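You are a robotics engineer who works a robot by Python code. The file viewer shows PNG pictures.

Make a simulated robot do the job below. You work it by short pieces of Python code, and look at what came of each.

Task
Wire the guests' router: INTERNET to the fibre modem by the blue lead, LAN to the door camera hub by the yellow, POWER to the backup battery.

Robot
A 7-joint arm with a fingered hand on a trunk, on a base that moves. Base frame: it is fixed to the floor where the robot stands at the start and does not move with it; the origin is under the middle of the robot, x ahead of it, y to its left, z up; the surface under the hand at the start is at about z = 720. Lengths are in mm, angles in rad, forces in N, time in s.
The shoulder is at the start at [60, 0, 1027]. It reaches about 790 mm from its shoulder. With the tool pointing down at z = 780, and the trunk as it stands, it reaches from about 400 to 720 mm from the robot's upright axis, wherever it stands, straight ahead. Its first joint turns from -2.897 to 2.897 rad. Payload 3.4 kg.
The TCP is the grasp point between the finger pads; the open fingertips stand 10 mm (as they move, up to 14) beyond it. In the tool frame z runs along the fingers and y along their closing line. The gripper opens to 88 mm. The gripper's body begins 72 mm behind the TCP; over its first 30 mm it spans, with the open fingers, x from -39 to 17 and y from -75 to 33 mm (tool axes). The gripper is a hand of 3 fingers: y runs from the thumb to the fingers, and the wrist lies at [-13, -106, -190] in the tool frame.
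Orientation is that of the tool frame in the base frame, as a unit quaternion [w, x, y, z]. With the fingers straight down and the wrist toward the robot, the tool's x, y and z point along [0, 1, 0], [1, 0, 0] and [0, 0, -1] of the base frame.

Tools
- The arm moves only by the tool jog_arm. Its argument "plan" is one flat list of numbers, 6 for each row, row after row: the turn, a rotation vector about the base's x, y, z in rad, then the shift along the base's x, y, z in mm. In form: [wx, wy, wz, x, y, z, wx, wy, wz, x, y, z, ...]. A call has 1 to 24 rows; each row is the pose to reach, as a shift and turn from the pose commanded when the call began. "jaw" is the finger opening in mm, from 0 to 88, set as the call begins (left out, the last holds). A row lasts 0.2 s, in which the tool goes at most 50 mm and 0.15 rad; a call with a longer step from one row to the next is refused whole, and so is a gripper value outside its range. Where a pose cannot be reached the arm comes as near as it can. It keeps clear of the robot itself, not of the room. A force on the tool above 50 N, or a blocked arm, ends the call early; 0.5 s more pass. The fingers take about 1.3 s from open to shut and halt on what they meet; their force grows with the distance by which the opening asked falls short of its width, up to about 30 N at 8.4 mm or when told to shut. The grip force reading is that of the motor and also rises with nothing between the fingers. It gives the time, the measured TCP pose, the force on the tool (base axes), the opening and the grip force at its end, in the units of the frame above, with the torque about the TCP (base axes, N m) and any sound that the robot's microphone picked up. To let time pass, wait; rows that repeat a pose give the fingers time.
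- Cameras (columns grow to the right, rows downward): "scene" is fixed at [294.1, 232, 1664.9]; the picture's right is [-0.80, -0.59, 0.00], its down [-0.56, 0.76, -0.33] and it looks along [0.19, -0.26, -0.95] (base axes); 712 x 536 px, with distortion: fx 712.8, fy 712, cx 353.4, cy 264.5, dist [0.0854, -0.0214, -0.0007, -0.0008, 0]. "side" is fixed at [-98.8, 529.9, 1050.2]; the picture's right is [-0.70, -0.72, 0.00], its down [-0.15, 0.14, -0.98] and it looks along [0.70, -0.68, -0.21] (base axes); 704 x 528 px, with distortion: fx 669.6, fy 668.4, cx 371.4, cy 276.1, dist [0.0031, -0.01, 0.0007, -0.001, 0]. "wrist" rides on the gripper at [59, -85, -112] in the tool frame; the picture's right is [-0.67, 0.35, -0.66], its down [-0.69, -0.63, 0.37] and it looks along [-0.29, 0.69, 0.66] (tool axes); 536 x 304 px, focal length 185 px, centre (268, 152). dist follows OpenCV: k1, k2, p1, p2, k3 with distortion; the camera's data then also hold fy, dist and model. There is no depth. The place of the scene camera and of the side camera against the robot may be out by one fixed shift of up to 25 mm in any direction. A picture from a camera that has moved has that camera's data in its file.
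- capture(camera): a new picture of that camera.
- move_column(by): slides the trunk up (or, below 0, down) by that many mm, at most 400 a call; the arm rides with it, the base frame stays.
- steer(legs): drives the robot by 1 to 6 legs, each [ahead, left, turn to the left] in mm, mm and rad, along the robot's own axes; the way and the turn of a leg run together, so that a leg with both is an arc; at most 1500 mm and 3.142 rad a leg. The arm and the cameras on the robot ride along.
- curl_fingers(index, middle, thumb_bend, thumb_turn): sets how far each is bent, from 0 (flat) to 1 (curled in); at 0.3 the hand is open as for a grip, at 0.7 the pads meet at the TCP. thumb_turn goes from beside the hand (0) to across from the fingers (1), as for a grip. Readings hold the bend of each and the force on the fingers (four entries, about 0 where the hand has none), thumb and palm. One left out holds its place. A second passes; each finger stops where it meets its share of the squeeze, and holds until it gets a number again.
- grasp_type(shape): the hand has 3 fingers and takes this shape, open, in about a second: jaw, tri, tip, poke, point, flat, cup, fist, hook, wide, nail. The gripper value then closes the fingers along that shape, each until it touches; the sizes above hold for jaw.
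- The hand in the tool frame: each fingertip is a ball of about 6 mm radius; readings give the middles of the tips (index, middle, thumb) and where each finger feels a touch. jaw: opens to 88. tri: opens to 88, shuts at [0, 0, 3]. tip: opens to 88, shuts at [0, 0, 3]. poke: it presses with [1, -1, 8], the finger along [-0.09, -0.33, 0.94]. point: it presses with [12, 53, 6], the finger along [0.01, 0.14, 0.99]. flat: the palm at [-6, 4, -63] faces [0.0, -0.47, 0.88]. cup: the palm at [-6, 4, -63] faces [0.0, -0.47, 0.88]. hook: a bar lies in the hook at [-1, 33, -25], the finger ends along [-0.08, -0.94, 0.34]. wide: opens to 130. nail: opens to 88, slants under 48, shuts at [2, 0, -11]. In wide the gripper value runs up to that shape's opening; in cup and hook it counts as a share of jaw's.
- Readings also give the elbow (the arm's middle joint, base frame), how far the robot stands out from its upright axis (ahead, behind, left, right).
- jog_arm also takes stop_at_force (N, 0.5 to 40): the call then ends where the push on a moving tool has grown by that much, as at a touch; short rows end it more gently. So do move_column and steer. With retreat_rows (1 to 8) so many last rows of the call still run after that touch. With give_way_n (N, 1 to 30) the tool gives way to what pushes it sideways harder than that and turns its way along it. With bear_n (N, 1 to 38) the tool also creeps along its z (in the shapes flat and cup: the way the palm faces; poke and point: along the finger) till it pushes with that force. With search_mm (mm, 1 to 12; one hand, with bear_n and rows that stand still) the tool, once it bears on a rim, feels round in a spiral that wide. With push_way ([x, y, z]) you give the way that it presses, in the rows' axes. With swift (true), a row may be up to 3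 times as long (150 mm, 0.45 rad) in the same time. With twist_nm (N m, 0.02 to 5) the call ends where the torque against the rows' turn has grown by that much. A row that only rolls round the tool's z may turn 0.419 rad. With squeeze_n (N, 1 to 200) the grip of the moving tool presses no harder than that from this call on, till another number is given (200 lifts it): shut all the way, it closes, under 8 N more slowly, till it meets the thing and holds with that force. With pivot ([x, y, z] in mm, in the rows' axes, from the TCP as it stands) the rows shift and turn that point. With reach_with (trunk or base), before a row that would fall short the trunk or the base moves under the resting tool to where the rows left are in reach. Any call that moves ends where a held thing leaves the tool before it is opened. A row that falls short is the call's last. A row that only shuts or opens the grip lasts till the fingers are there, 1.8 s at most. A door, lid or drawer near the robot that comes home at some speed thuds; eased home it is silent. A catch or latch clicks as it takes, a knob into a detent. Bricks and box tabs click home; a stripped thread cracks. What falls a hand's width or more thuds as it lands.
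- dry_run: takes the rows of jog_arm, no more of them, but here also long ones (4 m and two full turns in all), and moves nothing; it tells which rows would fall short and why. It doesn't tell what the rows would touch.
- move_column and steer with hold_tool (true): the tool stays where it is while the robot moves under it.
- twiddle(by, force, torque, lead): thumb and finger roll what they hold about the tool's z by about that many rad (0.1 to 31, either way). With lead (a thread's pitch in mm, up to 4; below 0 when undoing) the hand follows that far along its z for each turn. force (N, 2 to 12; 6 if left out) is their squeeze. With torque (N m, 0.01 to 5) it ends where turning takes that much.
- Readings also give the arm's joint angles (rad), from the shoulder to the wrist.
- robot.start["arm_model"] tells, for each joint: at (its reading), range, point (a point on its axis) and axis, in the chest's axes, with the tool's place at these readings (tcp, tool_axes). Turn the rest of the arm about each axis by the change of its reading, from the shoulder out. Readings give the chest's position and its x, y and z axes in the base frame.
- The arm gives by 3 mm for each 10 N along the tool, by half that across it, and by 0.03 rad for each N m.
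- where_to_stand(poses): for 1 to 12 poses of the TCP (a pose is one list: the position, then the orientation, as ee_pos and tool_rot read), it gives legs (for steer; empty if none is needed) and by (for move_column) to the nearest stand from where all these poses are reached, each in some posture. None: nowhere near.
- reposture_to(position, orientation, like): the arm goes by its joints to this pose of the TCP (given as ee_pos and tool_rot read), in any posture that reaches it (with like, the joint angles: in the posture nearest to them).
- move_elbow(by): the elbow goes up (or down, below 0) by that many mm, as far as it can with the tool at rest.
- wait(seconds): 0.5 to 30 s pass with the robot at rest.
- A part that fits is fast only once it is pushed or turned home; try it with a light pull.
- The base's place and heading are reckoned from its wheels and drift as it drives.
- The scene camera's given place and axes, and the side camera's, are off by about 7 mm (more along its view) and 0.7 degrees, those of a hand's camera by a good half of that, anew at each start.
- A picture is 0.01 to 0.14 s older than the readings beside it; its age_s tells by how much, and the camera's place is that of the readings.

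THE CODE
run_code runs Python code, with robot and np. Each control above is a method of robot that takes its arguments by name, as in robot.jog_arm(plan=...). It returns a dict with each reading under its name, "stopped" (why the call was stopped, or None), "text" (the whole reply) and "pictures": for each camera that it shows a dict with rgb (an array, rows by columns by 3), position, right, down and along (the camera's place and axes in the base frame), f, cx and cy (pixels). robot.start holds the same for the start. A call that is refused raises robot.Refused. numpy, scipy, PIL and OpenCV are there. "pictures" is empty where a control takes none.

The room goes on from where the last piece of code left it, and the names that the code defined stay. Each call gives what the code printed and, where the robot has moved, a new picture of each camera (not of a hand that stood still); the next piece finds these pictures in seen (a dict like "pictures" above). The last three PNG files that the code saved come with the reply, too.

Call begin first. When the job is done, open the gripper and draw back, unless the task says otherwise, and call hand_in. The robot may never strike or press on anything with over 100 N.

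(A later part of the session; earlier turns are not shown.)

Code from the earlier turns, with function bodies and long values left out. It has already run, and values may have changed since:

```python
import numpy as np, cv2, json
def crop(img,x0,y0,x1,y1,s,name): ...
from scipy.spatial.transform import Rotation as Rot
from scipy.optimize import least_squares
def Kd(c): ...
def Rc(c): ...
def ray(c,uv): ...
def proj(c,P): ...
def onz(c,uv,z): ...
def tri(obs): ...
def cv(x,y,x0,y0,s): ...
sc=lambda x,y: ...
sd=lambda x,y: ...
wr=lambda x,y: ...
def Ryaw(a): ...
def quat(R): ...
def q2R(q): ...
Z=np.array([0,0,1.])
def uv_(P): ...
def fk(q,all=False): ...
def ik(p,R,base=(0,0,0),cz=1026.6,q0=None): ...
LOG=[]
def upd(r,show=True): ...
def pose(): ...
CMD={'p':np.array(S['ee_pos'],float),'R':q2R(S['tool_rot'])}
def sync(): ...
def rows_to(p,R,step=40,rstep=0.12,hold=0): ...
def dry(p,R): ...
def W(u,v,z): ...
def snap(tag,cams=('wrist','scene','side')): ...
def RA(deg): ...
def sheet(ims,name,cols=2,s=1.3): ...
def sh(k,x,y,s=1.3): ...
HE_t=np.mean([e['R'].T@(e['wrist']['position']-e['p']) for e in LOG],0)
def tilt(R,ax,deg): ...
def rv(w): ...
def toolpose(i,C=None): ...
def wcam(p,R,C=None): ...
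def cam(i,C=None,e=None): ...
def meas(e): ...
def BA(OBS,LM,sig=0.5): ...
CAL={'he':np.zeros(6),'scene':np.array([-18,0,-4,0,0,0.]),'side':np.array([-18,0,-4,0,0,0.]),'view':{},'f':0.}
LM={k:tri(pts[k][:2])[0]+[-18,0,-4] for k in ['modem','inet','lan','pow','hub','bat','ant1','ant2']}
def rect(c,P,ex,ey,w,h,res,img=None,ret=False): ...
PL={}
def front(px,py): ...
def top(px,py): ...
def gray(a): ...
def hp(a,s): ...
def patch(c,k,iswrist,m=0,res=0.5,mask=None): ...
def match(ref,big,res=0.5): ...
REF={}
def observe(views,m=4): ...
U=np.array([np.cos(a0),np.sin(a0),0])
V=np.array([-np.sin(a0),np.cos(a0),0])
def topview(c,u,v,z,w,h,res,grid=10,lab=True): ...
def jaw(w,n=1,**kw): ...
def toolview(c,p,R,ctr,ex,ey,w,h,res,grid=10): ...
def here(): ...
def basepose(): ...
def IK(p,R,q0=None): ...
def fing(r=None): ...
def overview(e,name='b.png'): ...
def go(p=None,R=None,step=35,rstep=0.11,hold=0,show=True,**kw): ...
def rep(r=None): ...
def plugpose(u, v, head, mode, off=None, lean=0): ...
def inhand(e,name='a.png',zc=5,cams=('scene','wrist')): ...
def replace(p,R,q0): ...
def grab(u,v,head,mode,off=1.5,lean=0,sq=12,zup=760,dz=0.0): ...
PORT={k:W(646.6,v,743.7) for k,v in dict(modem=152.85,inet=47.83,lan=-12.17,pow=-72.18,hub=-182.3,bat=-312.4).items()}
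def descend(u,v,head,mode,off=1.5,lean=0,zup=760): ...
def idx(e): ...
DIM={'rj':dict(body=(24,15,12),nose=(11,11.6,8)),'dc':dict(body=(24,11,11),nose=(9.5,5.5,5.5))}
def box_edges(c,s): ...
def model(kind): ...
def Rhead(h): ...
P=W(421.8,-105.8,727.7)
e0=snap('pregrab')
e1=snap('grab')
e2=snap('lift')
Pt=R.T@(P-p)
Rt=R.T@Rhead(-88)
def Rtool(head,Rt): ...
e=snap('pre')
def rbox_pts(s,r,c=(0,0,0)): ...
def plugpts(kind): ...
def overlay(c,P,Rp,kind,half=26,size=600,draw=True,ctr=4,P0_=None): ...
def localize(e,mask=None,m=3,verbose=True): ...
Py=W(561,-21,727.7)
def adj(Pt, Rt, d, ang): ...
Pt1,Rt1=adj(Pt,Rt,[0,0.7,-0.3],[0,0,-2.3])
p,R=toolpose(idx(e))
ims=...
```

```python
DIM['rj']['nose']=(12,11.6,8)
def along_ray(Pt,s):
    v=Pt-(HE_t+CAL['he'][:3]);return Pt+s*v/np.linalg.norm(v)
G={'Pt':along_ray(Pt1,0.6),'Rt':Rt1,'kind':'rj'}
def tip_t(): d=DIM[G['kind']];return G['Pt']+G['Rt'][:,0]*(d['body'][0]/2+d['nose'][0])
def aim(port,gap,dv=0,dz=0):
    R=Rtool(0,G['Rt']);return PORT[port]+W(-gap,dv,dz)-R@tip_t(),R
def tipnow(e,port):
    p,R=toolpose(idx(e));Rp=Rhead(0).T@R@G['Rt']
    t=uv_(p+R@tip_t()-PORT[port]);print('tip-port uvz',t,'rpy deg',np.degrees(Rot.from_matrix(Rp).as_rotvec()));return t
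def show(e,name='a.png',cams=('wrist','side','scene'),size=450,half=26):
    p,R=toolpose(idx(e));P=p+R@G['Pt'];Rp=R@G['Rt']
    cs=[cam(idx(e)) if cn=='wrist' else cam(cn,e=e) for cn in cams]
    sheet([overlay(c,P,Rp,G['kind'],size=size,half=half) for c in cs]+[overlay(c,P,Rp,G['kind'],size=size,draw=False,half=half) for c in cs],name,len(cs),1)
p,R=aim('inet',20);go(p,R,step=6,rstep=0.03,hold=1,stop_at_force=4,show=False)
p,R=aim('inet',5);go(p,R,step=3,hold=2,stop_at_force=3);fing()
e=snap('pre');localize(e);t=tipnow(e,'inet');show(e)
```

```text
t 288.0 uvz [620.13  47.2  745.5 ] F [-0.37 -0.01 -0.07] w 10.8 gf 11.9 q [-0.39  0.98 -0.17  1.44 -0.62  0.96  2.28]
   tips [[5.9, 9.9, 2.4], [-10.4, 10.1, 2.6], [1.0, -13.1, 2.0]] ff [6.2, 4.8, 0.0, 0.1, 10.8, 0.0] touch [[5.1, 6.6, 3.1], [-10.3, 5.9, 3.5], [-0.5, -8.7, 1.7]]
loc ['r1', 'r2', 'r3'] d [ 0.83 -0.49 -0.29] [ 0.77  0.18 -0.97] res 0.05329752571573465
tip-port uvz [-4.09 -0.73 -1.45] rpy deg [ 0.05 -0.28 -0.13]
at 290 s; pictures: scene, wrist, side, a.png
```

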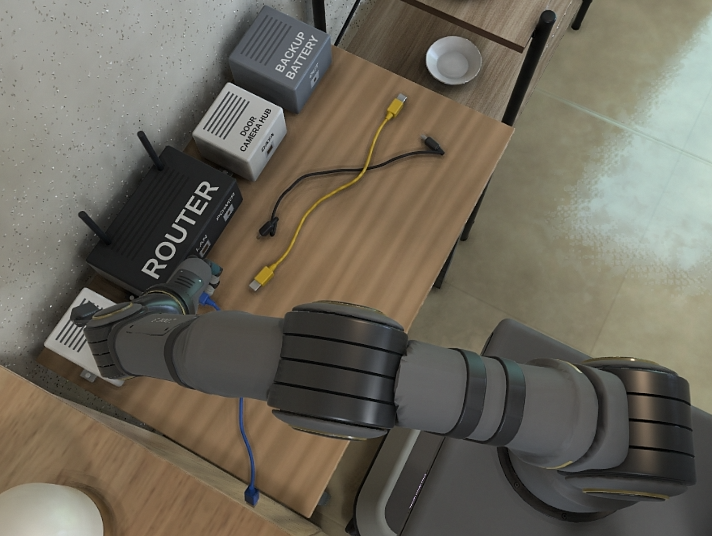

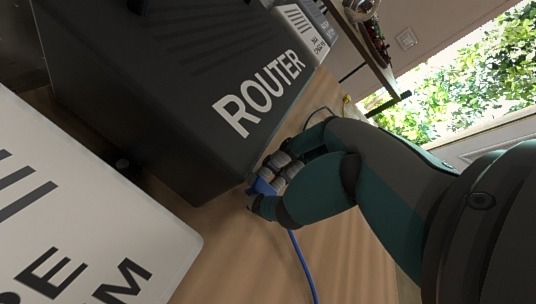

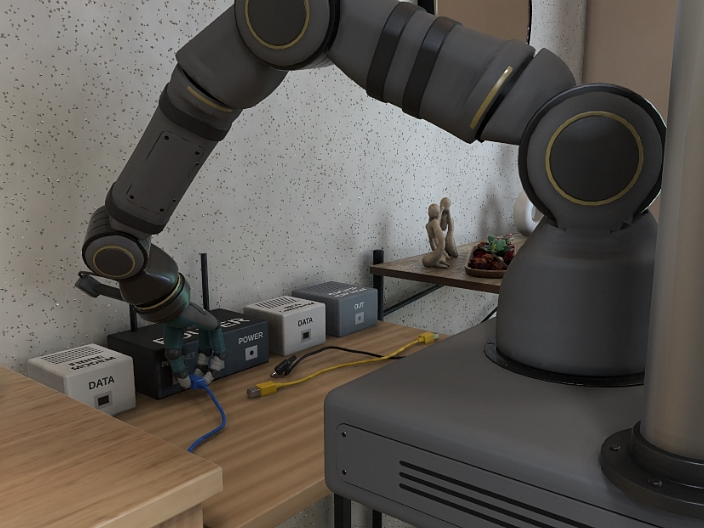

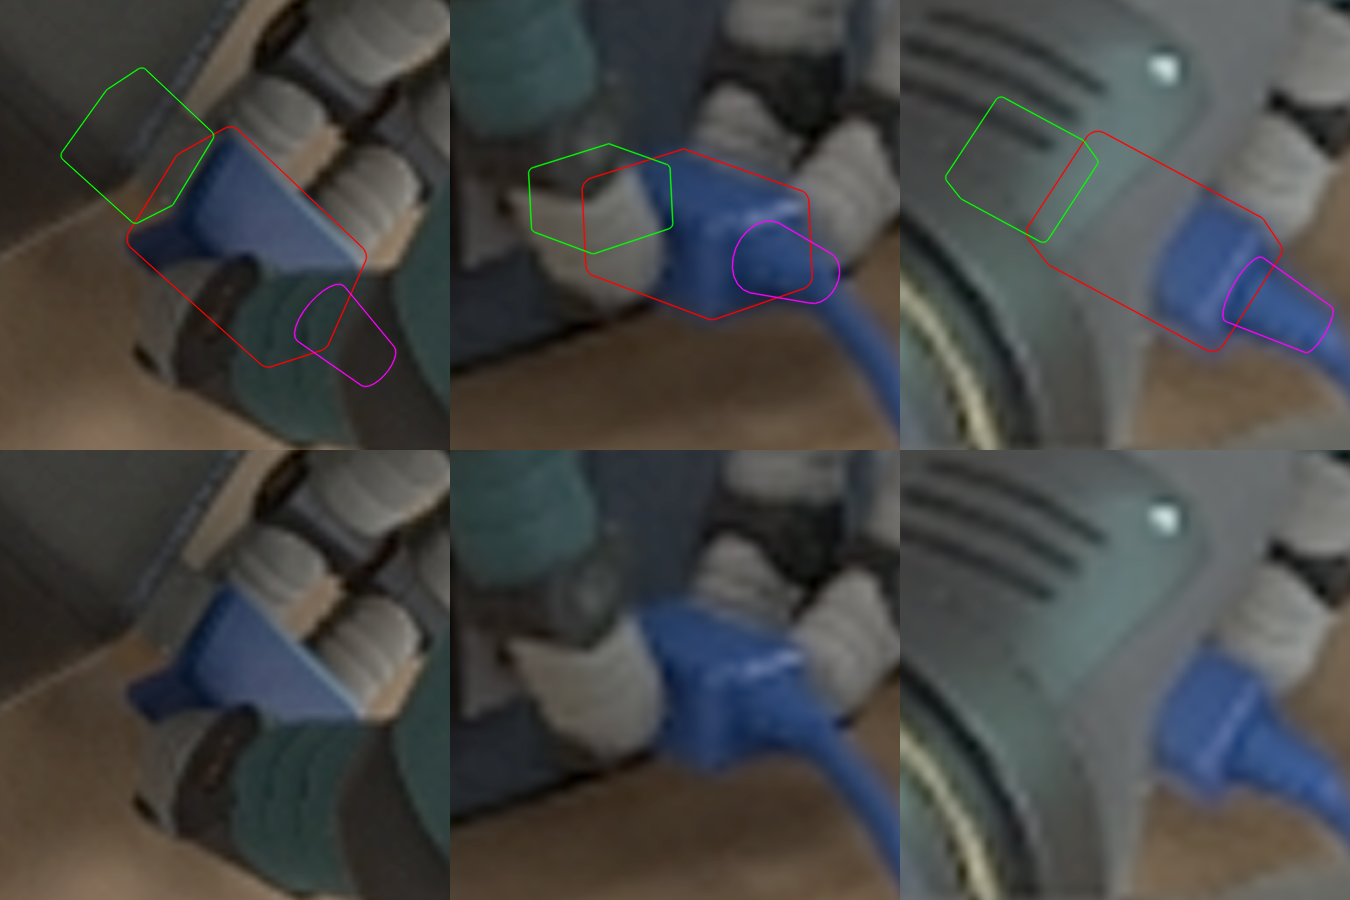

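```python
sheet([topview(cam('scene',e=e),430,200,728,140,140,0.25)],'b.png',1,1)
go(CMD['p']+W(0,0.7,1.4),hold=2)
e=snap('pre');localize(e);t=tipnow(e,'inet')
```

```text
t 295.1 uvz [621.18  46.76 747.7 ] F [-0.4   0.12 -0.55] w 12.2 gf 11.9 q [-0.39  0.98 -0.16  1.44 -0.62  0.96  2.28]
loc ['r1', 'r2', 'r3'] d [ 0.18 -0.23 -0.38] [ 0.48  0.11 -0.51] res 0.056871531625688476
tip-port uvz [-4.07 -0.04  0.14] rpy deg [ 0.07 -0.3  -0.14]
at 297 s; pictures: scene, wrist, side, b.png
```

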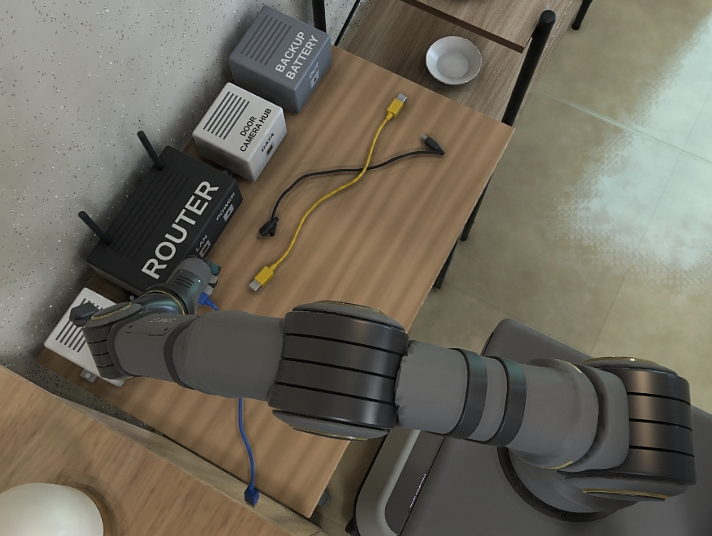

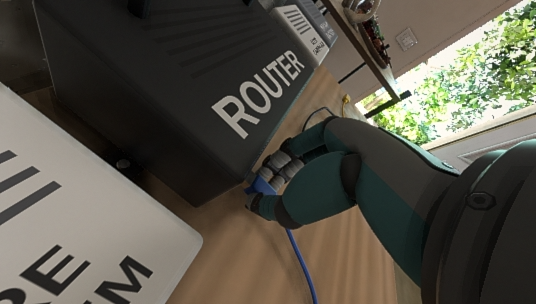

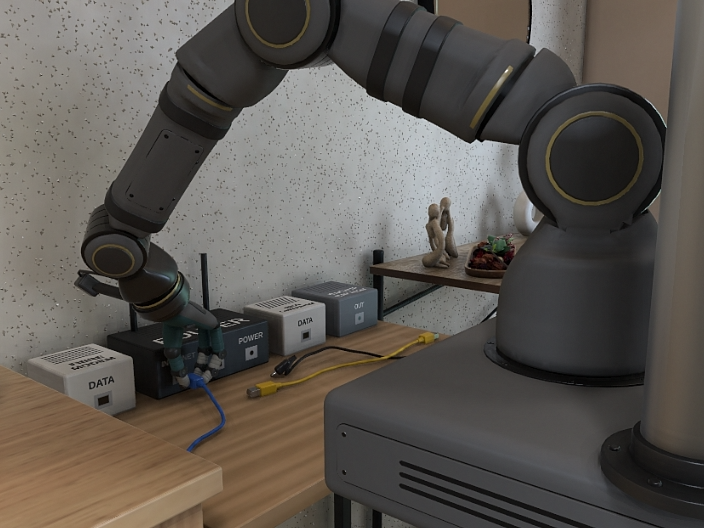

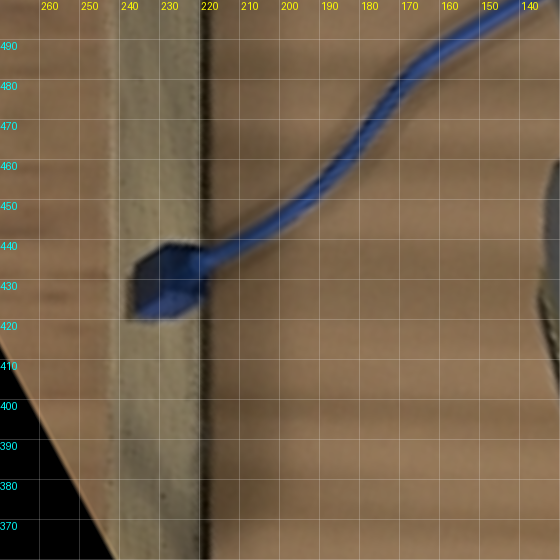

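```python
print([(i,x['tag']) for i,x in enumerate(LOG) if x['tag'] in('sil','look1','s1')])
def draw_lamp(c,u,v,r,z0,z1,s=2):
    im=cv2.resize(c['rgb'],None,fx=s,fy=s,interpolation=cv2.INTER_CUBIC);t=np.linspace(0,2*np.pi,60)
    for z in (z0,(z0+z1)/2,z1):
        q=(proj(c,[W(u+r*np.cos(a),v+r*np.sin(a),z) for a in t])+.5)*s-.5;cv2.polylines(im,[q.astype(np.int32)],True,(255,0,0),1,cv2.LINE_AA)
    return im
isil=[i for i,x in enumerate(LOG) if x['tag']=='sil'][-1]
ims=[draw_lamp(cam(isil),580,368,56,798,945)[0:304,300:836],draw_lamp(cam(8),580,368,56,798,945)[0:304,536:1072],draw_lamp(cam(7),580,368,56,798,945)[0:304,536:1072],draw_lamp(cam('scene'),580,368,56,798,945)[768:1072,0:536]]
sheet(ims,'a.png',2,1.2)
G2=CMD['p']-PORT['inet']+PORT['modem']
q,er=IK(G2+17*U,CMD['R']);print(q,er)
b,cz=basepose();T,ps=fk(q,True);Rb=rv([0,0,b[2]])
for x in ps: print(uv_(Rb@x+[b[0],b[1],cz]))
```

```text
[(1, 'look1'), (2, 's1'), (22, 'sil'), (23, 'sil')]
[-0.51  1.17 -0.09  1.06 -0.55  1.23  2.3 ] 0.0017449071870478015
[146.95  18.41 873.7 ]
[ 147.07   18.33 1027.2 ]
[ 209.13   54.63 1057.88]
[ 367.    143.21 1098.15]
[ 456.08  187.96 1064.94]
[608.75 257.95 936.73]
[613.5  215.94 881.04]
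at 297 s; pictures: a.png
```

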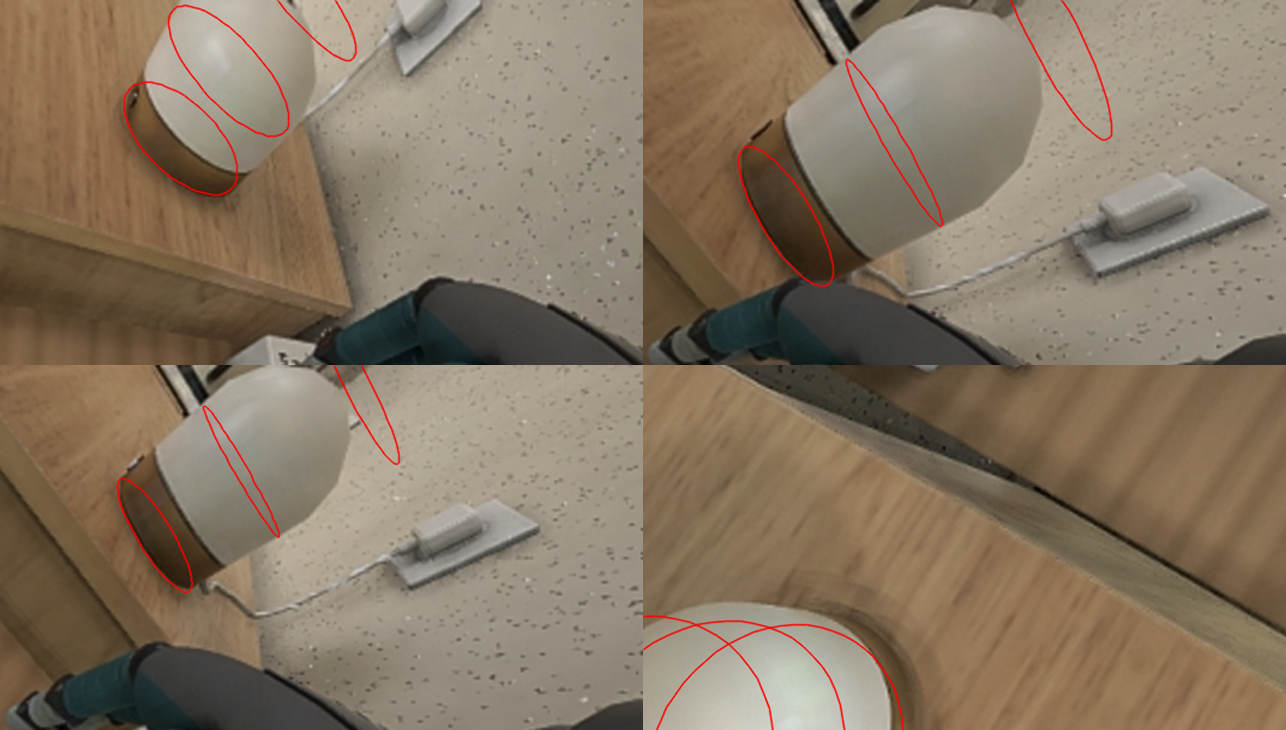

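```python
go(W(580,55,760),step=6,stop_at_force=3,show=False)
r=go(W(530,120,900),step=12,stop_at_force=3);fing()
e1=snap('x')
if not r['stopped']:
    r=go(W(500,130,1010),step=8,stop_at_force=2.5);fing()
e=snap('x');show(e)
```

```text
t 310.8 uvz [530.7  119.71 898.3 ] F [-0.09  0.82  0.  ] w 10.1 gf 12.0 q [-0.62  0.45 -0.14  1.77 -0.56  1.25  2.33]
   tips [[4.8, 9.7, 2.5], [-9.2, 9.8, 3.1], [0.6, -12.9, 2.1]] ff [7.3, 2.9, 0.0, 0.0, 10.3, 0.0] touch [[4.7, 6.9, 2.5], [-9.3, 5.6, 2.7], [-0.6, -8.4, 3.8]]
t 317.7 uvz [ 500.89  129.93 1008.2 ] F [-0.19  0.83 -0.7 ] w 10.3 gf 11.3 q [-0.67  0.22 -0.12  1.71 -0.55  1.53  2.23]
   tips [[6.6, 10.0, 2.7], [-10.5, 10.1, 2.9], [1.2, -11.8, 1.6]] ff [6.7, 4.1, 0.0, 0.1, 11.0, 0.0] touch [[5.8, 7.1, 3.1], [-10.1, 5.4, 3.6], [1.0, -7.4, 3.0]]
at 319 s; pictures: scene, wrist, side, a.png
```

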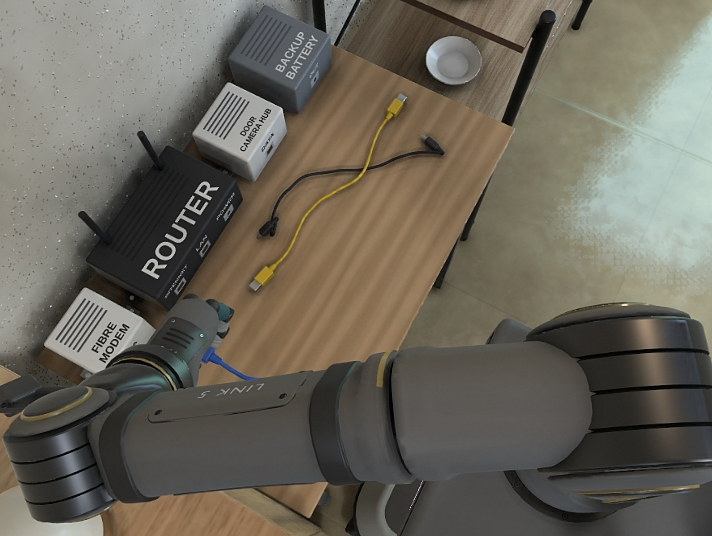

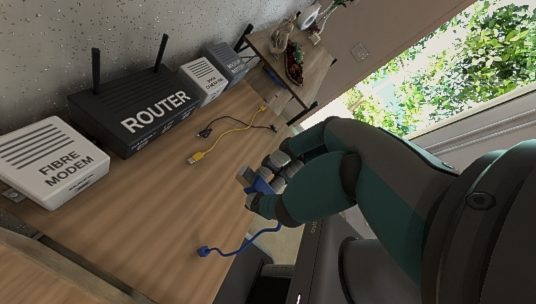

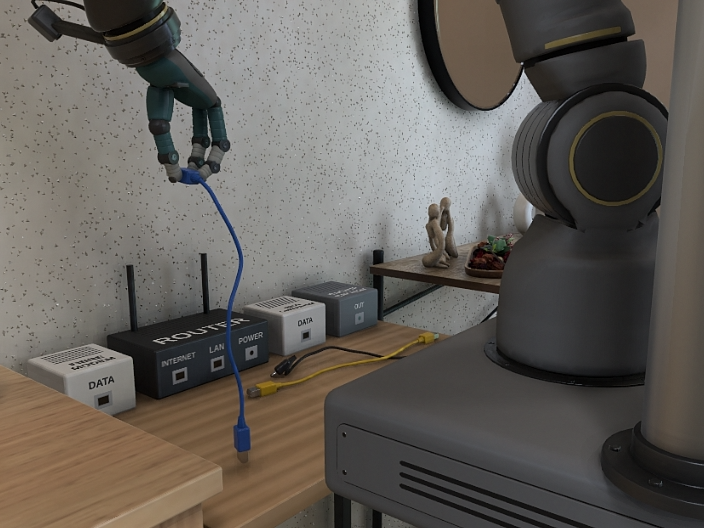

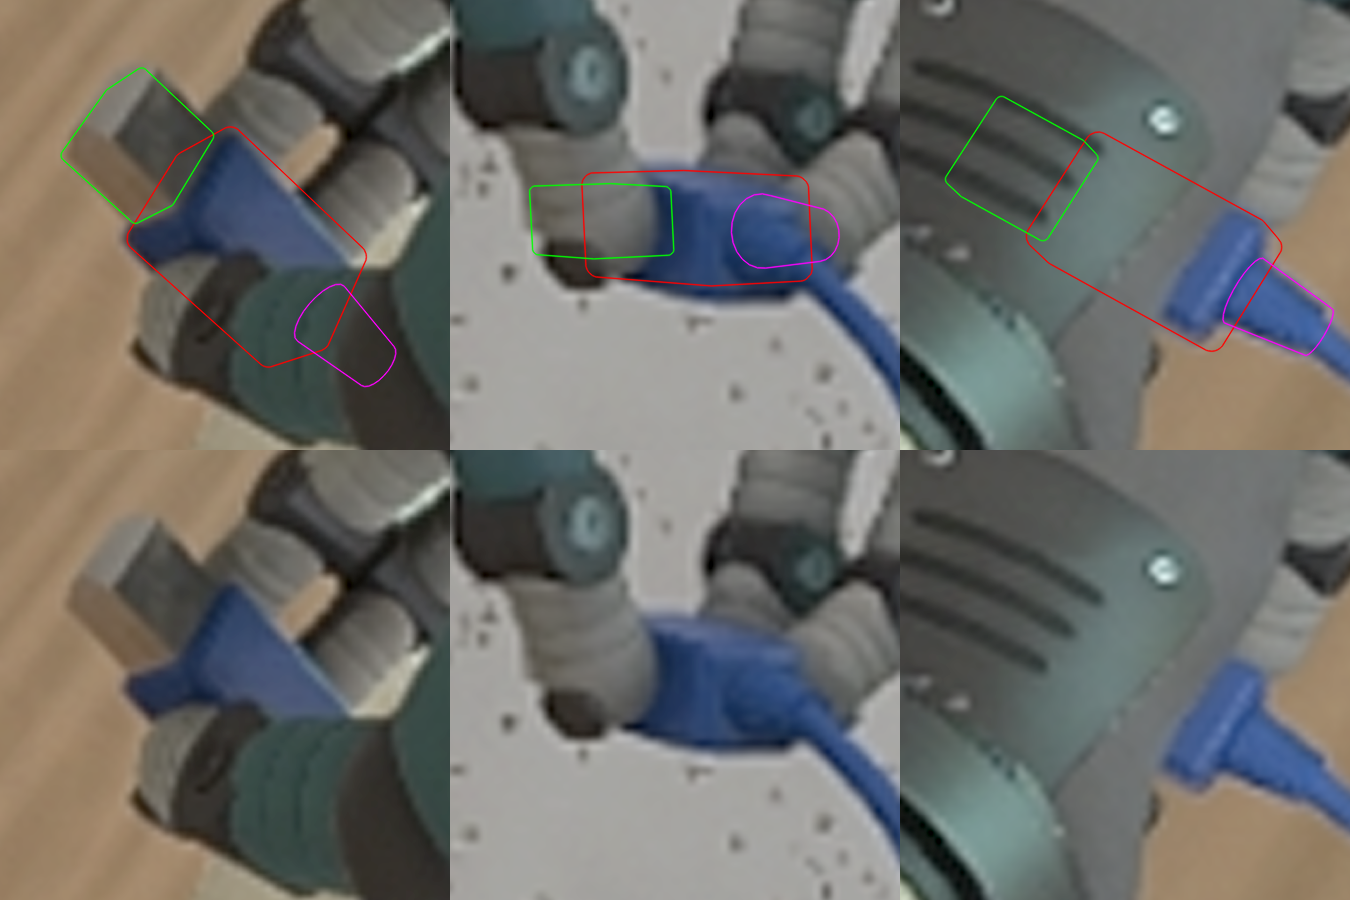

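```python
go(W(500,120,1025),step=15,show=False)
R45=Rtool(40,G['Rt'])
go(W(475,0,1025),R45,step=12,rstep=0.07,hold=3);fing()
e=snap('x');crop(e['side']['rgb'],150,120,450,480,3,'a.png')
```

```text
t 323.2 uvz [ 475.54   -0.06 1024.2 ] F [ 0.13 -0.02 -0.12] w 11.5 gf 11.3 q [-0.53 -0.37 -0.3   2.27 -0.79  1.    1.47]
   tips [[4.3, 10.2, 2.6], [-10.5, 10.1, 2.9], [0.0, -12.7, 1.8]] ff [7.5, 3.6, 0.0, 0.0, 11.0, 0.0] touch [[4.4, 6.6, 2.7], [-10.1, 6.0, 3.2], [-0.5, -7.9, 2.0]]
at 325 s; pictures: scene, wrist, side, a.png
```

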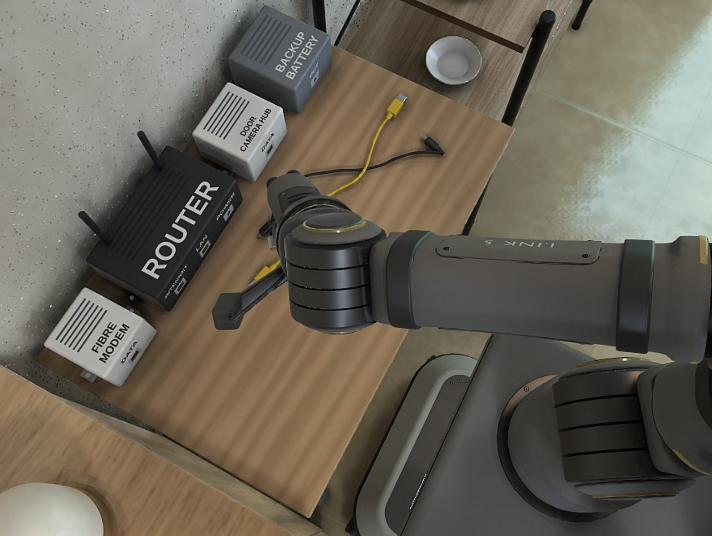

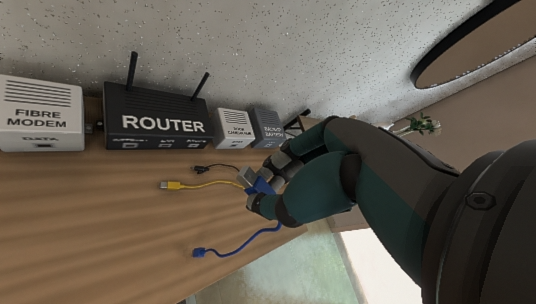

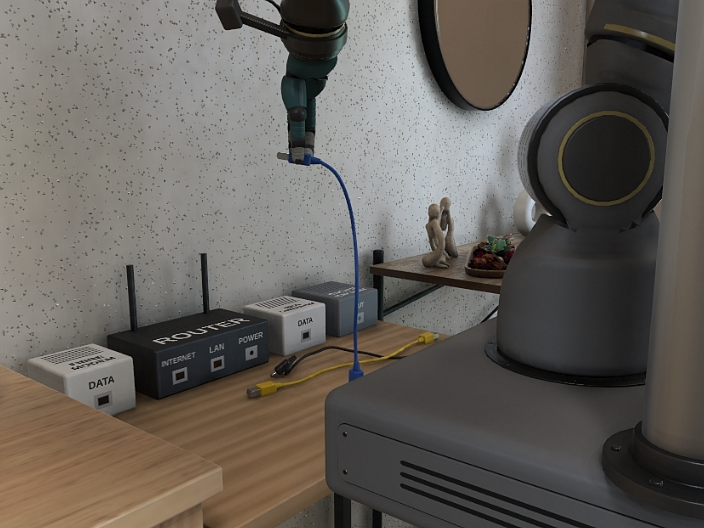

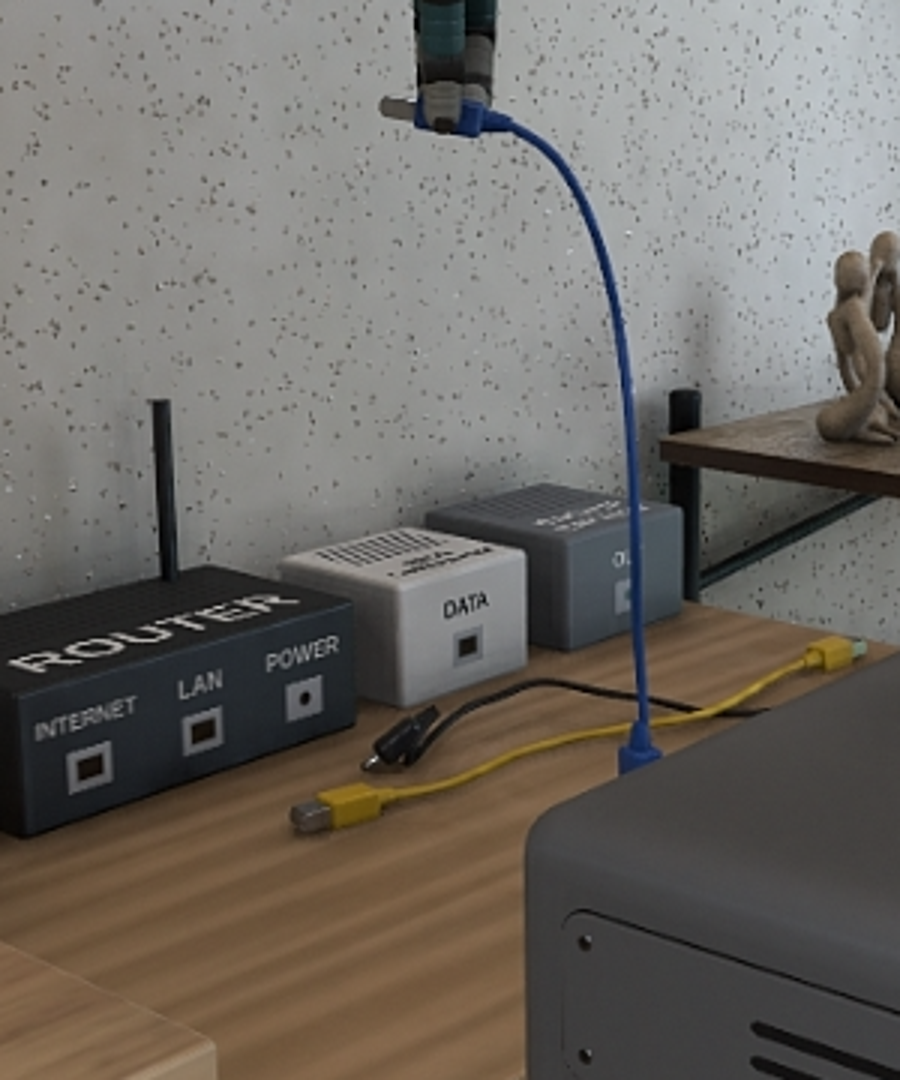

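```python
go(W(488,-55,1025),step=10,hold=2,show=False)
path=[(500,-40,1000),(520,-10,975),(540,25,940),(556,58,900),(570,90,855),(580,118,810)]
ims=[]
for k,pp in enumerate(path):
    r=go(W(*pp),step=12,show=False)
    if k in(1,3,5):
        e=snap('x');ims.append(e['wrist']['rgb'])
go(W(585,140,780),Rtool(15,G['Rt']),step=8,rstep=0.06,hold=1);fing()
e=snap('x');ims.append(e['wrist']['rgb']);sheet(ims,'a.png');overview(e)
```

```text
t 342.9 uvz [586.3  139.56 779.1 ] F [ 0.09 -0.11  0.1 ] w 10.2 gf 12.4 q [-0.65  0.83 -0.21  1.61 -0.62  0.92  2.24]
   tips [[5.6, 9.7, 2.7], [-8.9, 10.1, 3.6], [0.0, -12.7, 1.8]] ff [6.6, 4.0, 0.1, 0.1, 10.4, 0.0] touch [[5.7, 7.1, 3.3], [-9.2, 7.2, 4.0], [0.3, -7.8, 3.0]]
at 343 s; pictures: scene, wrist, side, a.png, b.png
```

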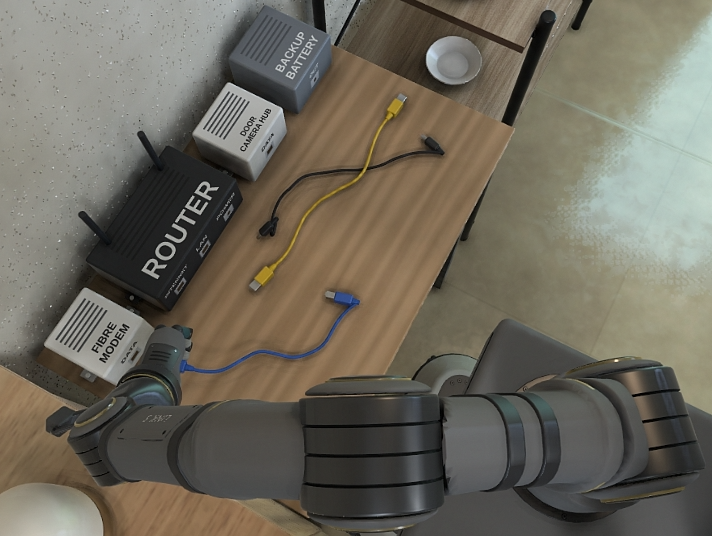

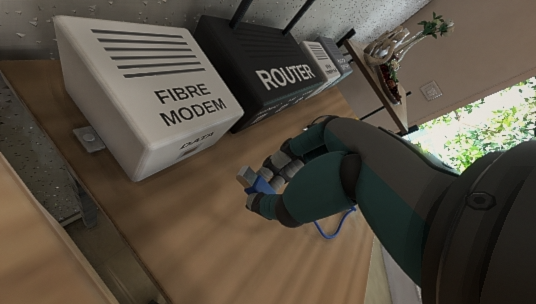

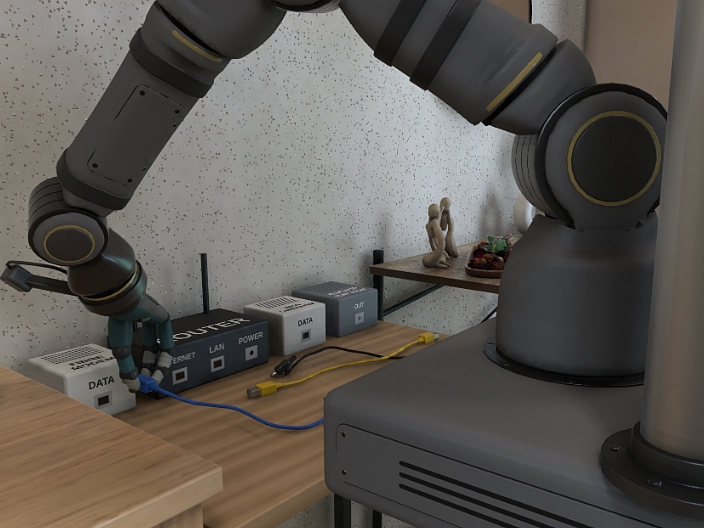

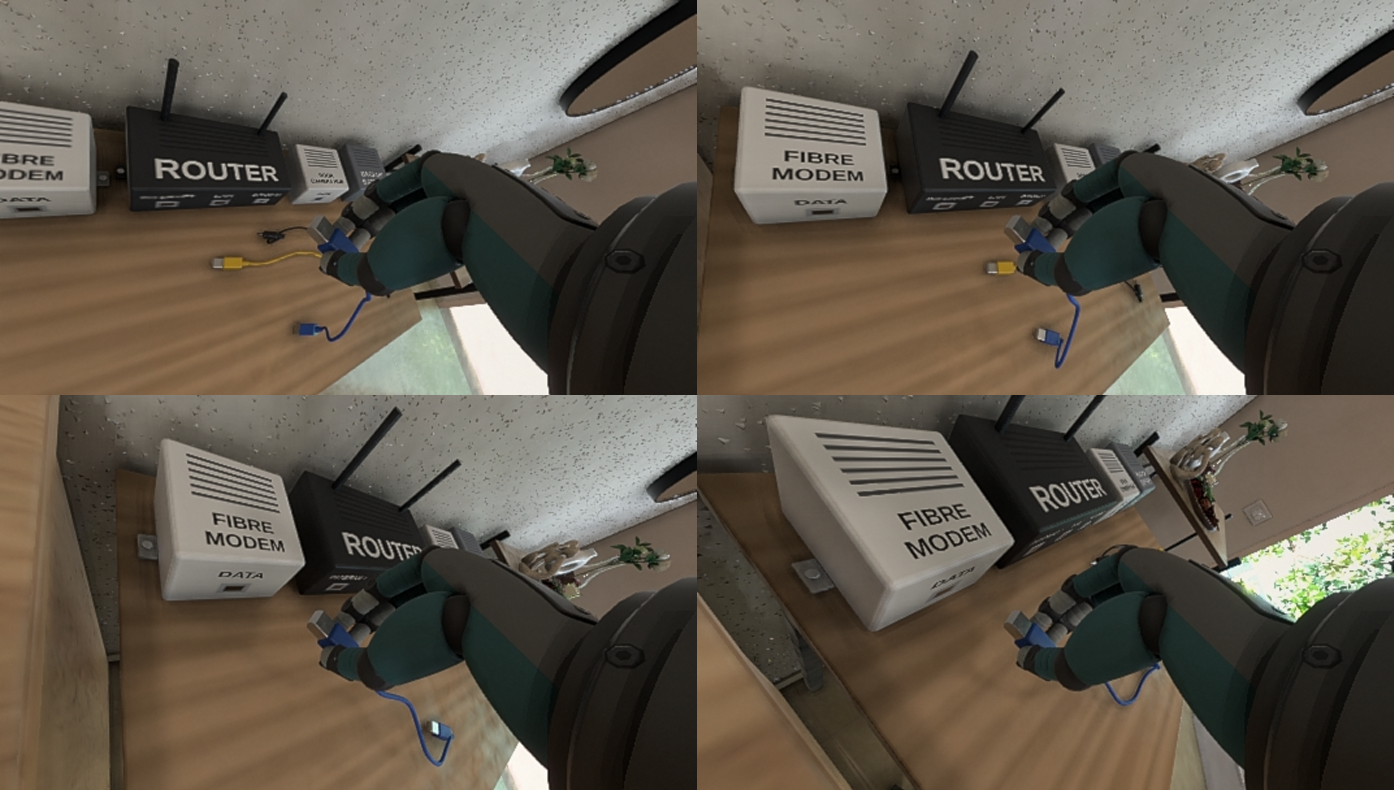

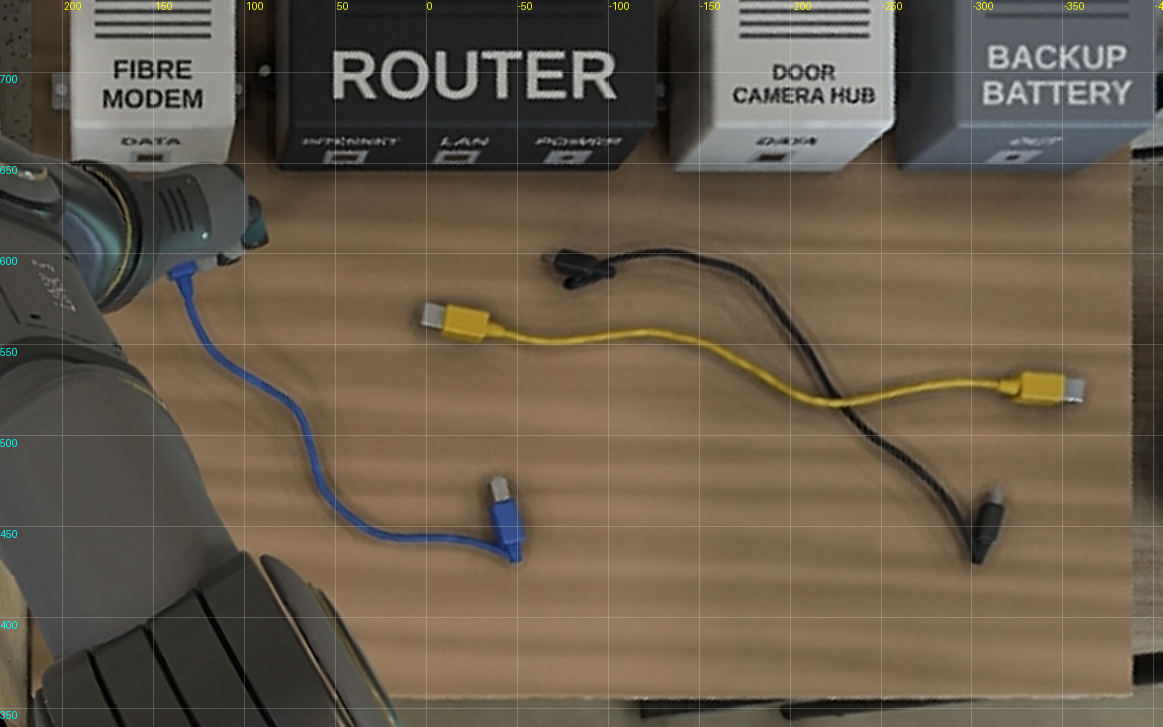

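```python
go(W(575,140,790),Rtool(50,G['Rt']),step=8,rstep=0.06,hold=2);fing()
e=snap('side-on');localize(e)
def fitshow(e,d,ang,commit=False,**kw):
    old=dict(G);G['Pt'],G['Rt']=adj(G['Pt'],G['Rt'],d,ang);show(e,**kw)
    if not commit: G.update(old)
fitshow(e,[0,0,0],[0,-7,0],cams=('wrist','side'),size=620)
```

```text
t 345.5 uvz [576.18 139.29 789.1 ] F [-0.28  0.22 -0.51] w 10.2 gf 12.2 q [-0.73  0.64 -0.31  1.96 -1.01  0.46  2.1 ]
   tips [[5.6, 9.7, 2.7], [-8.9, 10.1, 3.6], [0.0, -12.7, 1.8]] ff [6.5, 3.9, 0.1, 0.0, 10.3, 0.0] touch [[5.4, 7.1, 2.1], [-8.9, 7.2, 4.0], [0.4, -7.5, 3.0]]
loc ['modem', 'tmodem', 'm1'] d [0.65 0.28 0.39] [-0.56  0.04  0.2 ] res 0.13554814781997493
at 346 s; pictures: scene, wrist, side, a.png
```

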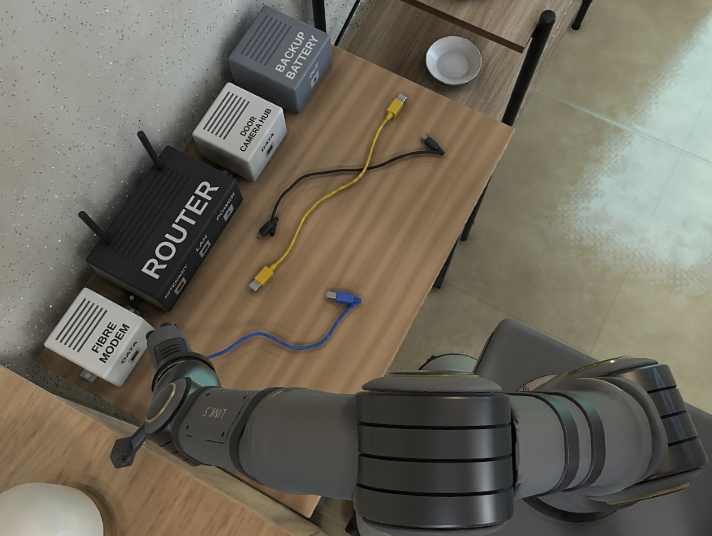

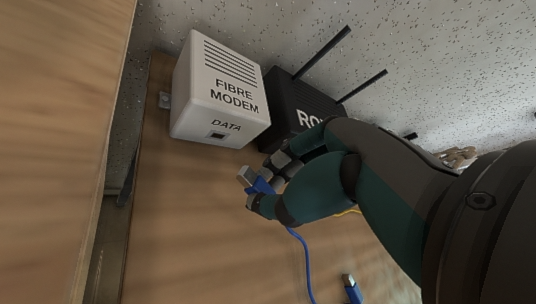

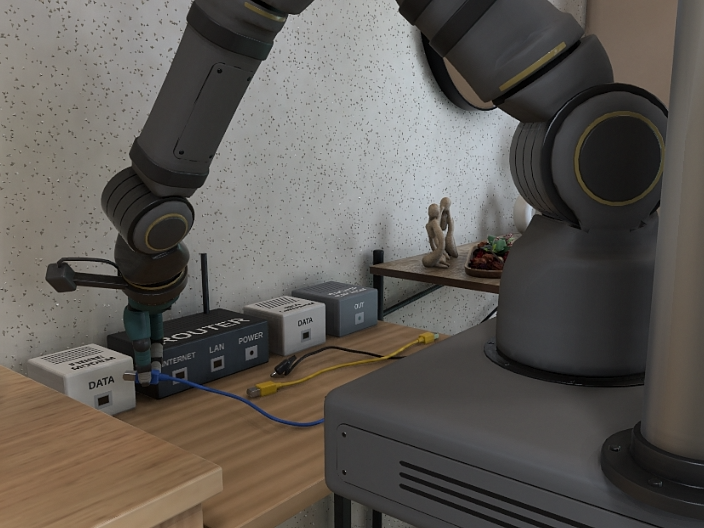

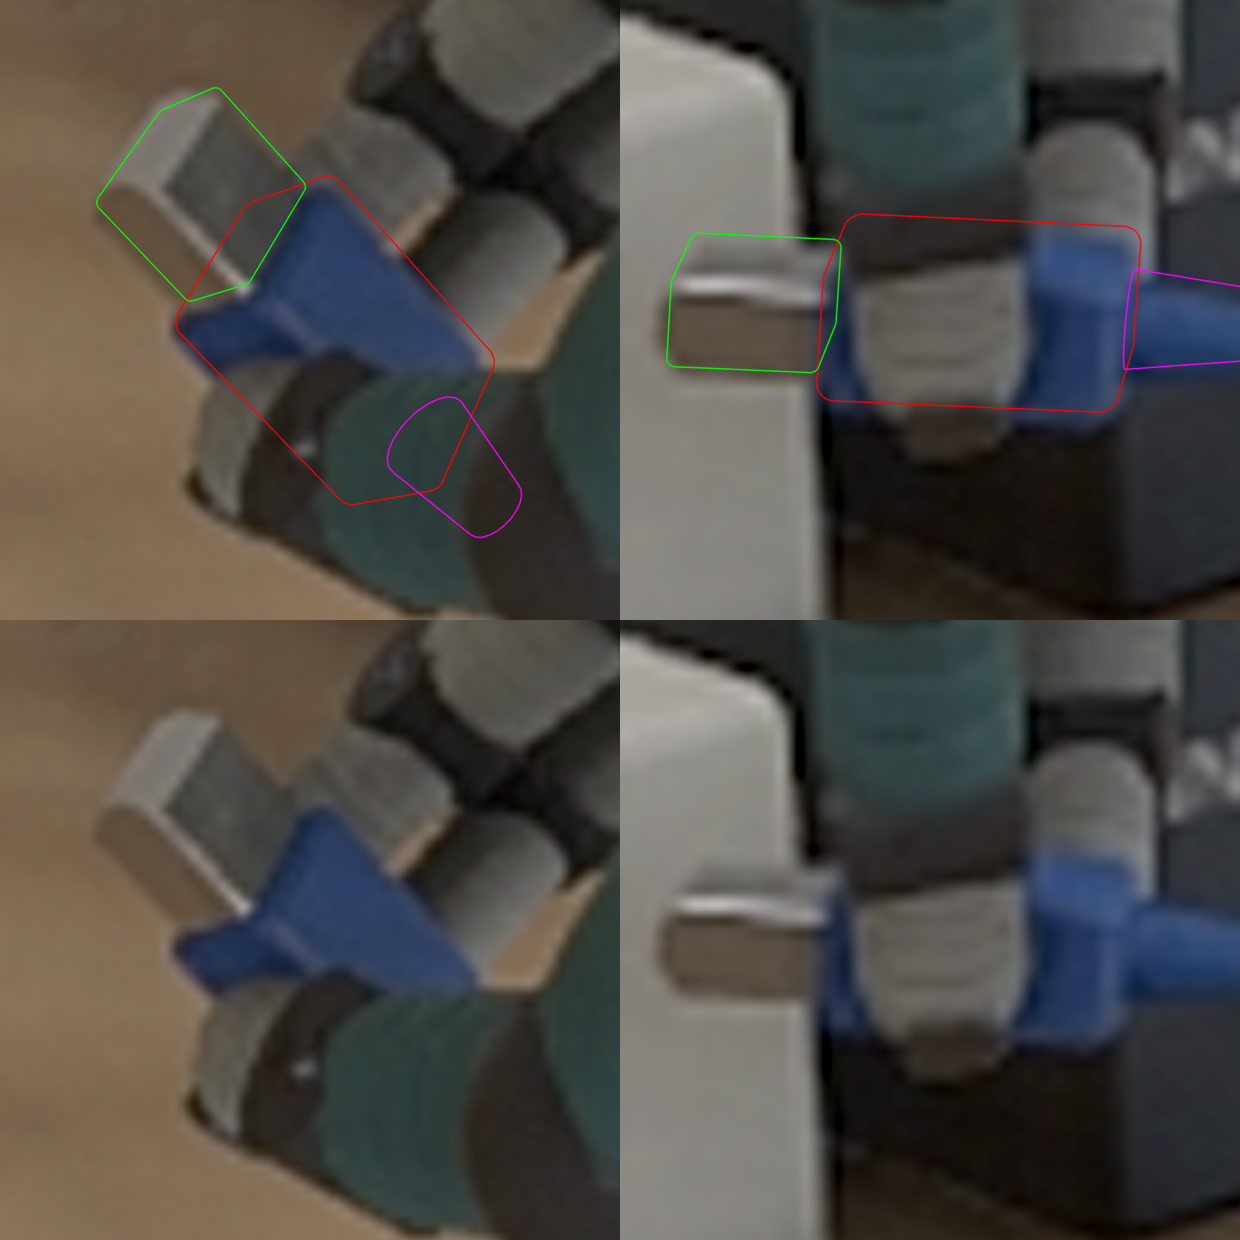

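```python
p,R=plugpose(585,148,25,'B',off=-1.2,lean=4)
go(p+750*Z,R,step=8,rstep=0.06,hold=1,show=False,stop_at_force=4)
go(p+737*Z,step=4,hold=1,show=False,stop_at_force=4)
r=go(p+727*Z,step=1,stop_at_force=2);fing()
jaw(22,4);rep();fing()
r=go(CMD['p']-4*Z,step=1,stop_at_force=1.5);fing()
e0=snap('pregrab');localize(e0)
i=idx(e0)
sheet([topview(cam(i),585,148,732.5,60,50,0.1),toolview(cam(i),*toolpose(i),[0,0,-2.5],[-1,0,0],[0,-1,0],60,50,0.1)],'a.png',2,1)
```

```text
STOP: stopped in row 7: the force on the tool changed by as much as was asked; the commanded pose now lies on the row's line, as far along as the tool got
t 350.8 uvz [588.92 148.59 731.1 ] F [-0.17  0.22  0.8 ] w 10.6 gf 12.0 q [-0.69  0.94 -0.24  1.62 -0.69  0.76  2.27]
   tips [[5.4, 11.1, 3.3], [-8.9, 10.1, 3.6], [1.1, -11.8, 2.1]] ff [6.0, 3.9, 0.0, 0.1, 9.9, 0.0] touch [[4.6, 6.6, 3.3], [-8.4, 6.9, 3.1], [0.2, -7.8, 3.6]]
t 352.6 uvz [589.01 148.58 731.1 ] F [-0.04  0.15  0.21] w 21.1 gf 0.1 q [-0.69  0.94 -0.24  1.62 -0.69  0.76  2.27]
   tips [[4.9, 15.9, 3.6], [-9.2, 16.8, 2.4], [-0.1, -18.2, 2.4]] ff [0.1, 0.2, 0.1, 0.1, 0.1, 0.0] touch None
STOP: stopped in row 4: the force on the tool changed by as much as was asked; the commanded pose now lies on the row's line, as far along as the tool got
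t 353.9 uvz [587.21 147.91 730.2 ] F [-0.94 -0.28 -0.1 ] w 21.2 gf 0.1 q [-0.69  0.94 -0.24  1.62 -0.69  0.75  2.28]
   tips [[4.9, 15.9, 3.6], [-9.2, 16.8, 2.4], [-0.1, -18.2, 2.4]] ff [0.1, 0.0, 0.0, 0.0, 0.1, 0.0] touch None
loc ['modem', 'tmodem', 'm1'] d [ 0.24 -0.35 -0.43] [-0.84  0.66  0.19] res 0.16113383232706727
at 354 s; pictures: scene, wrist, side, a.png
```

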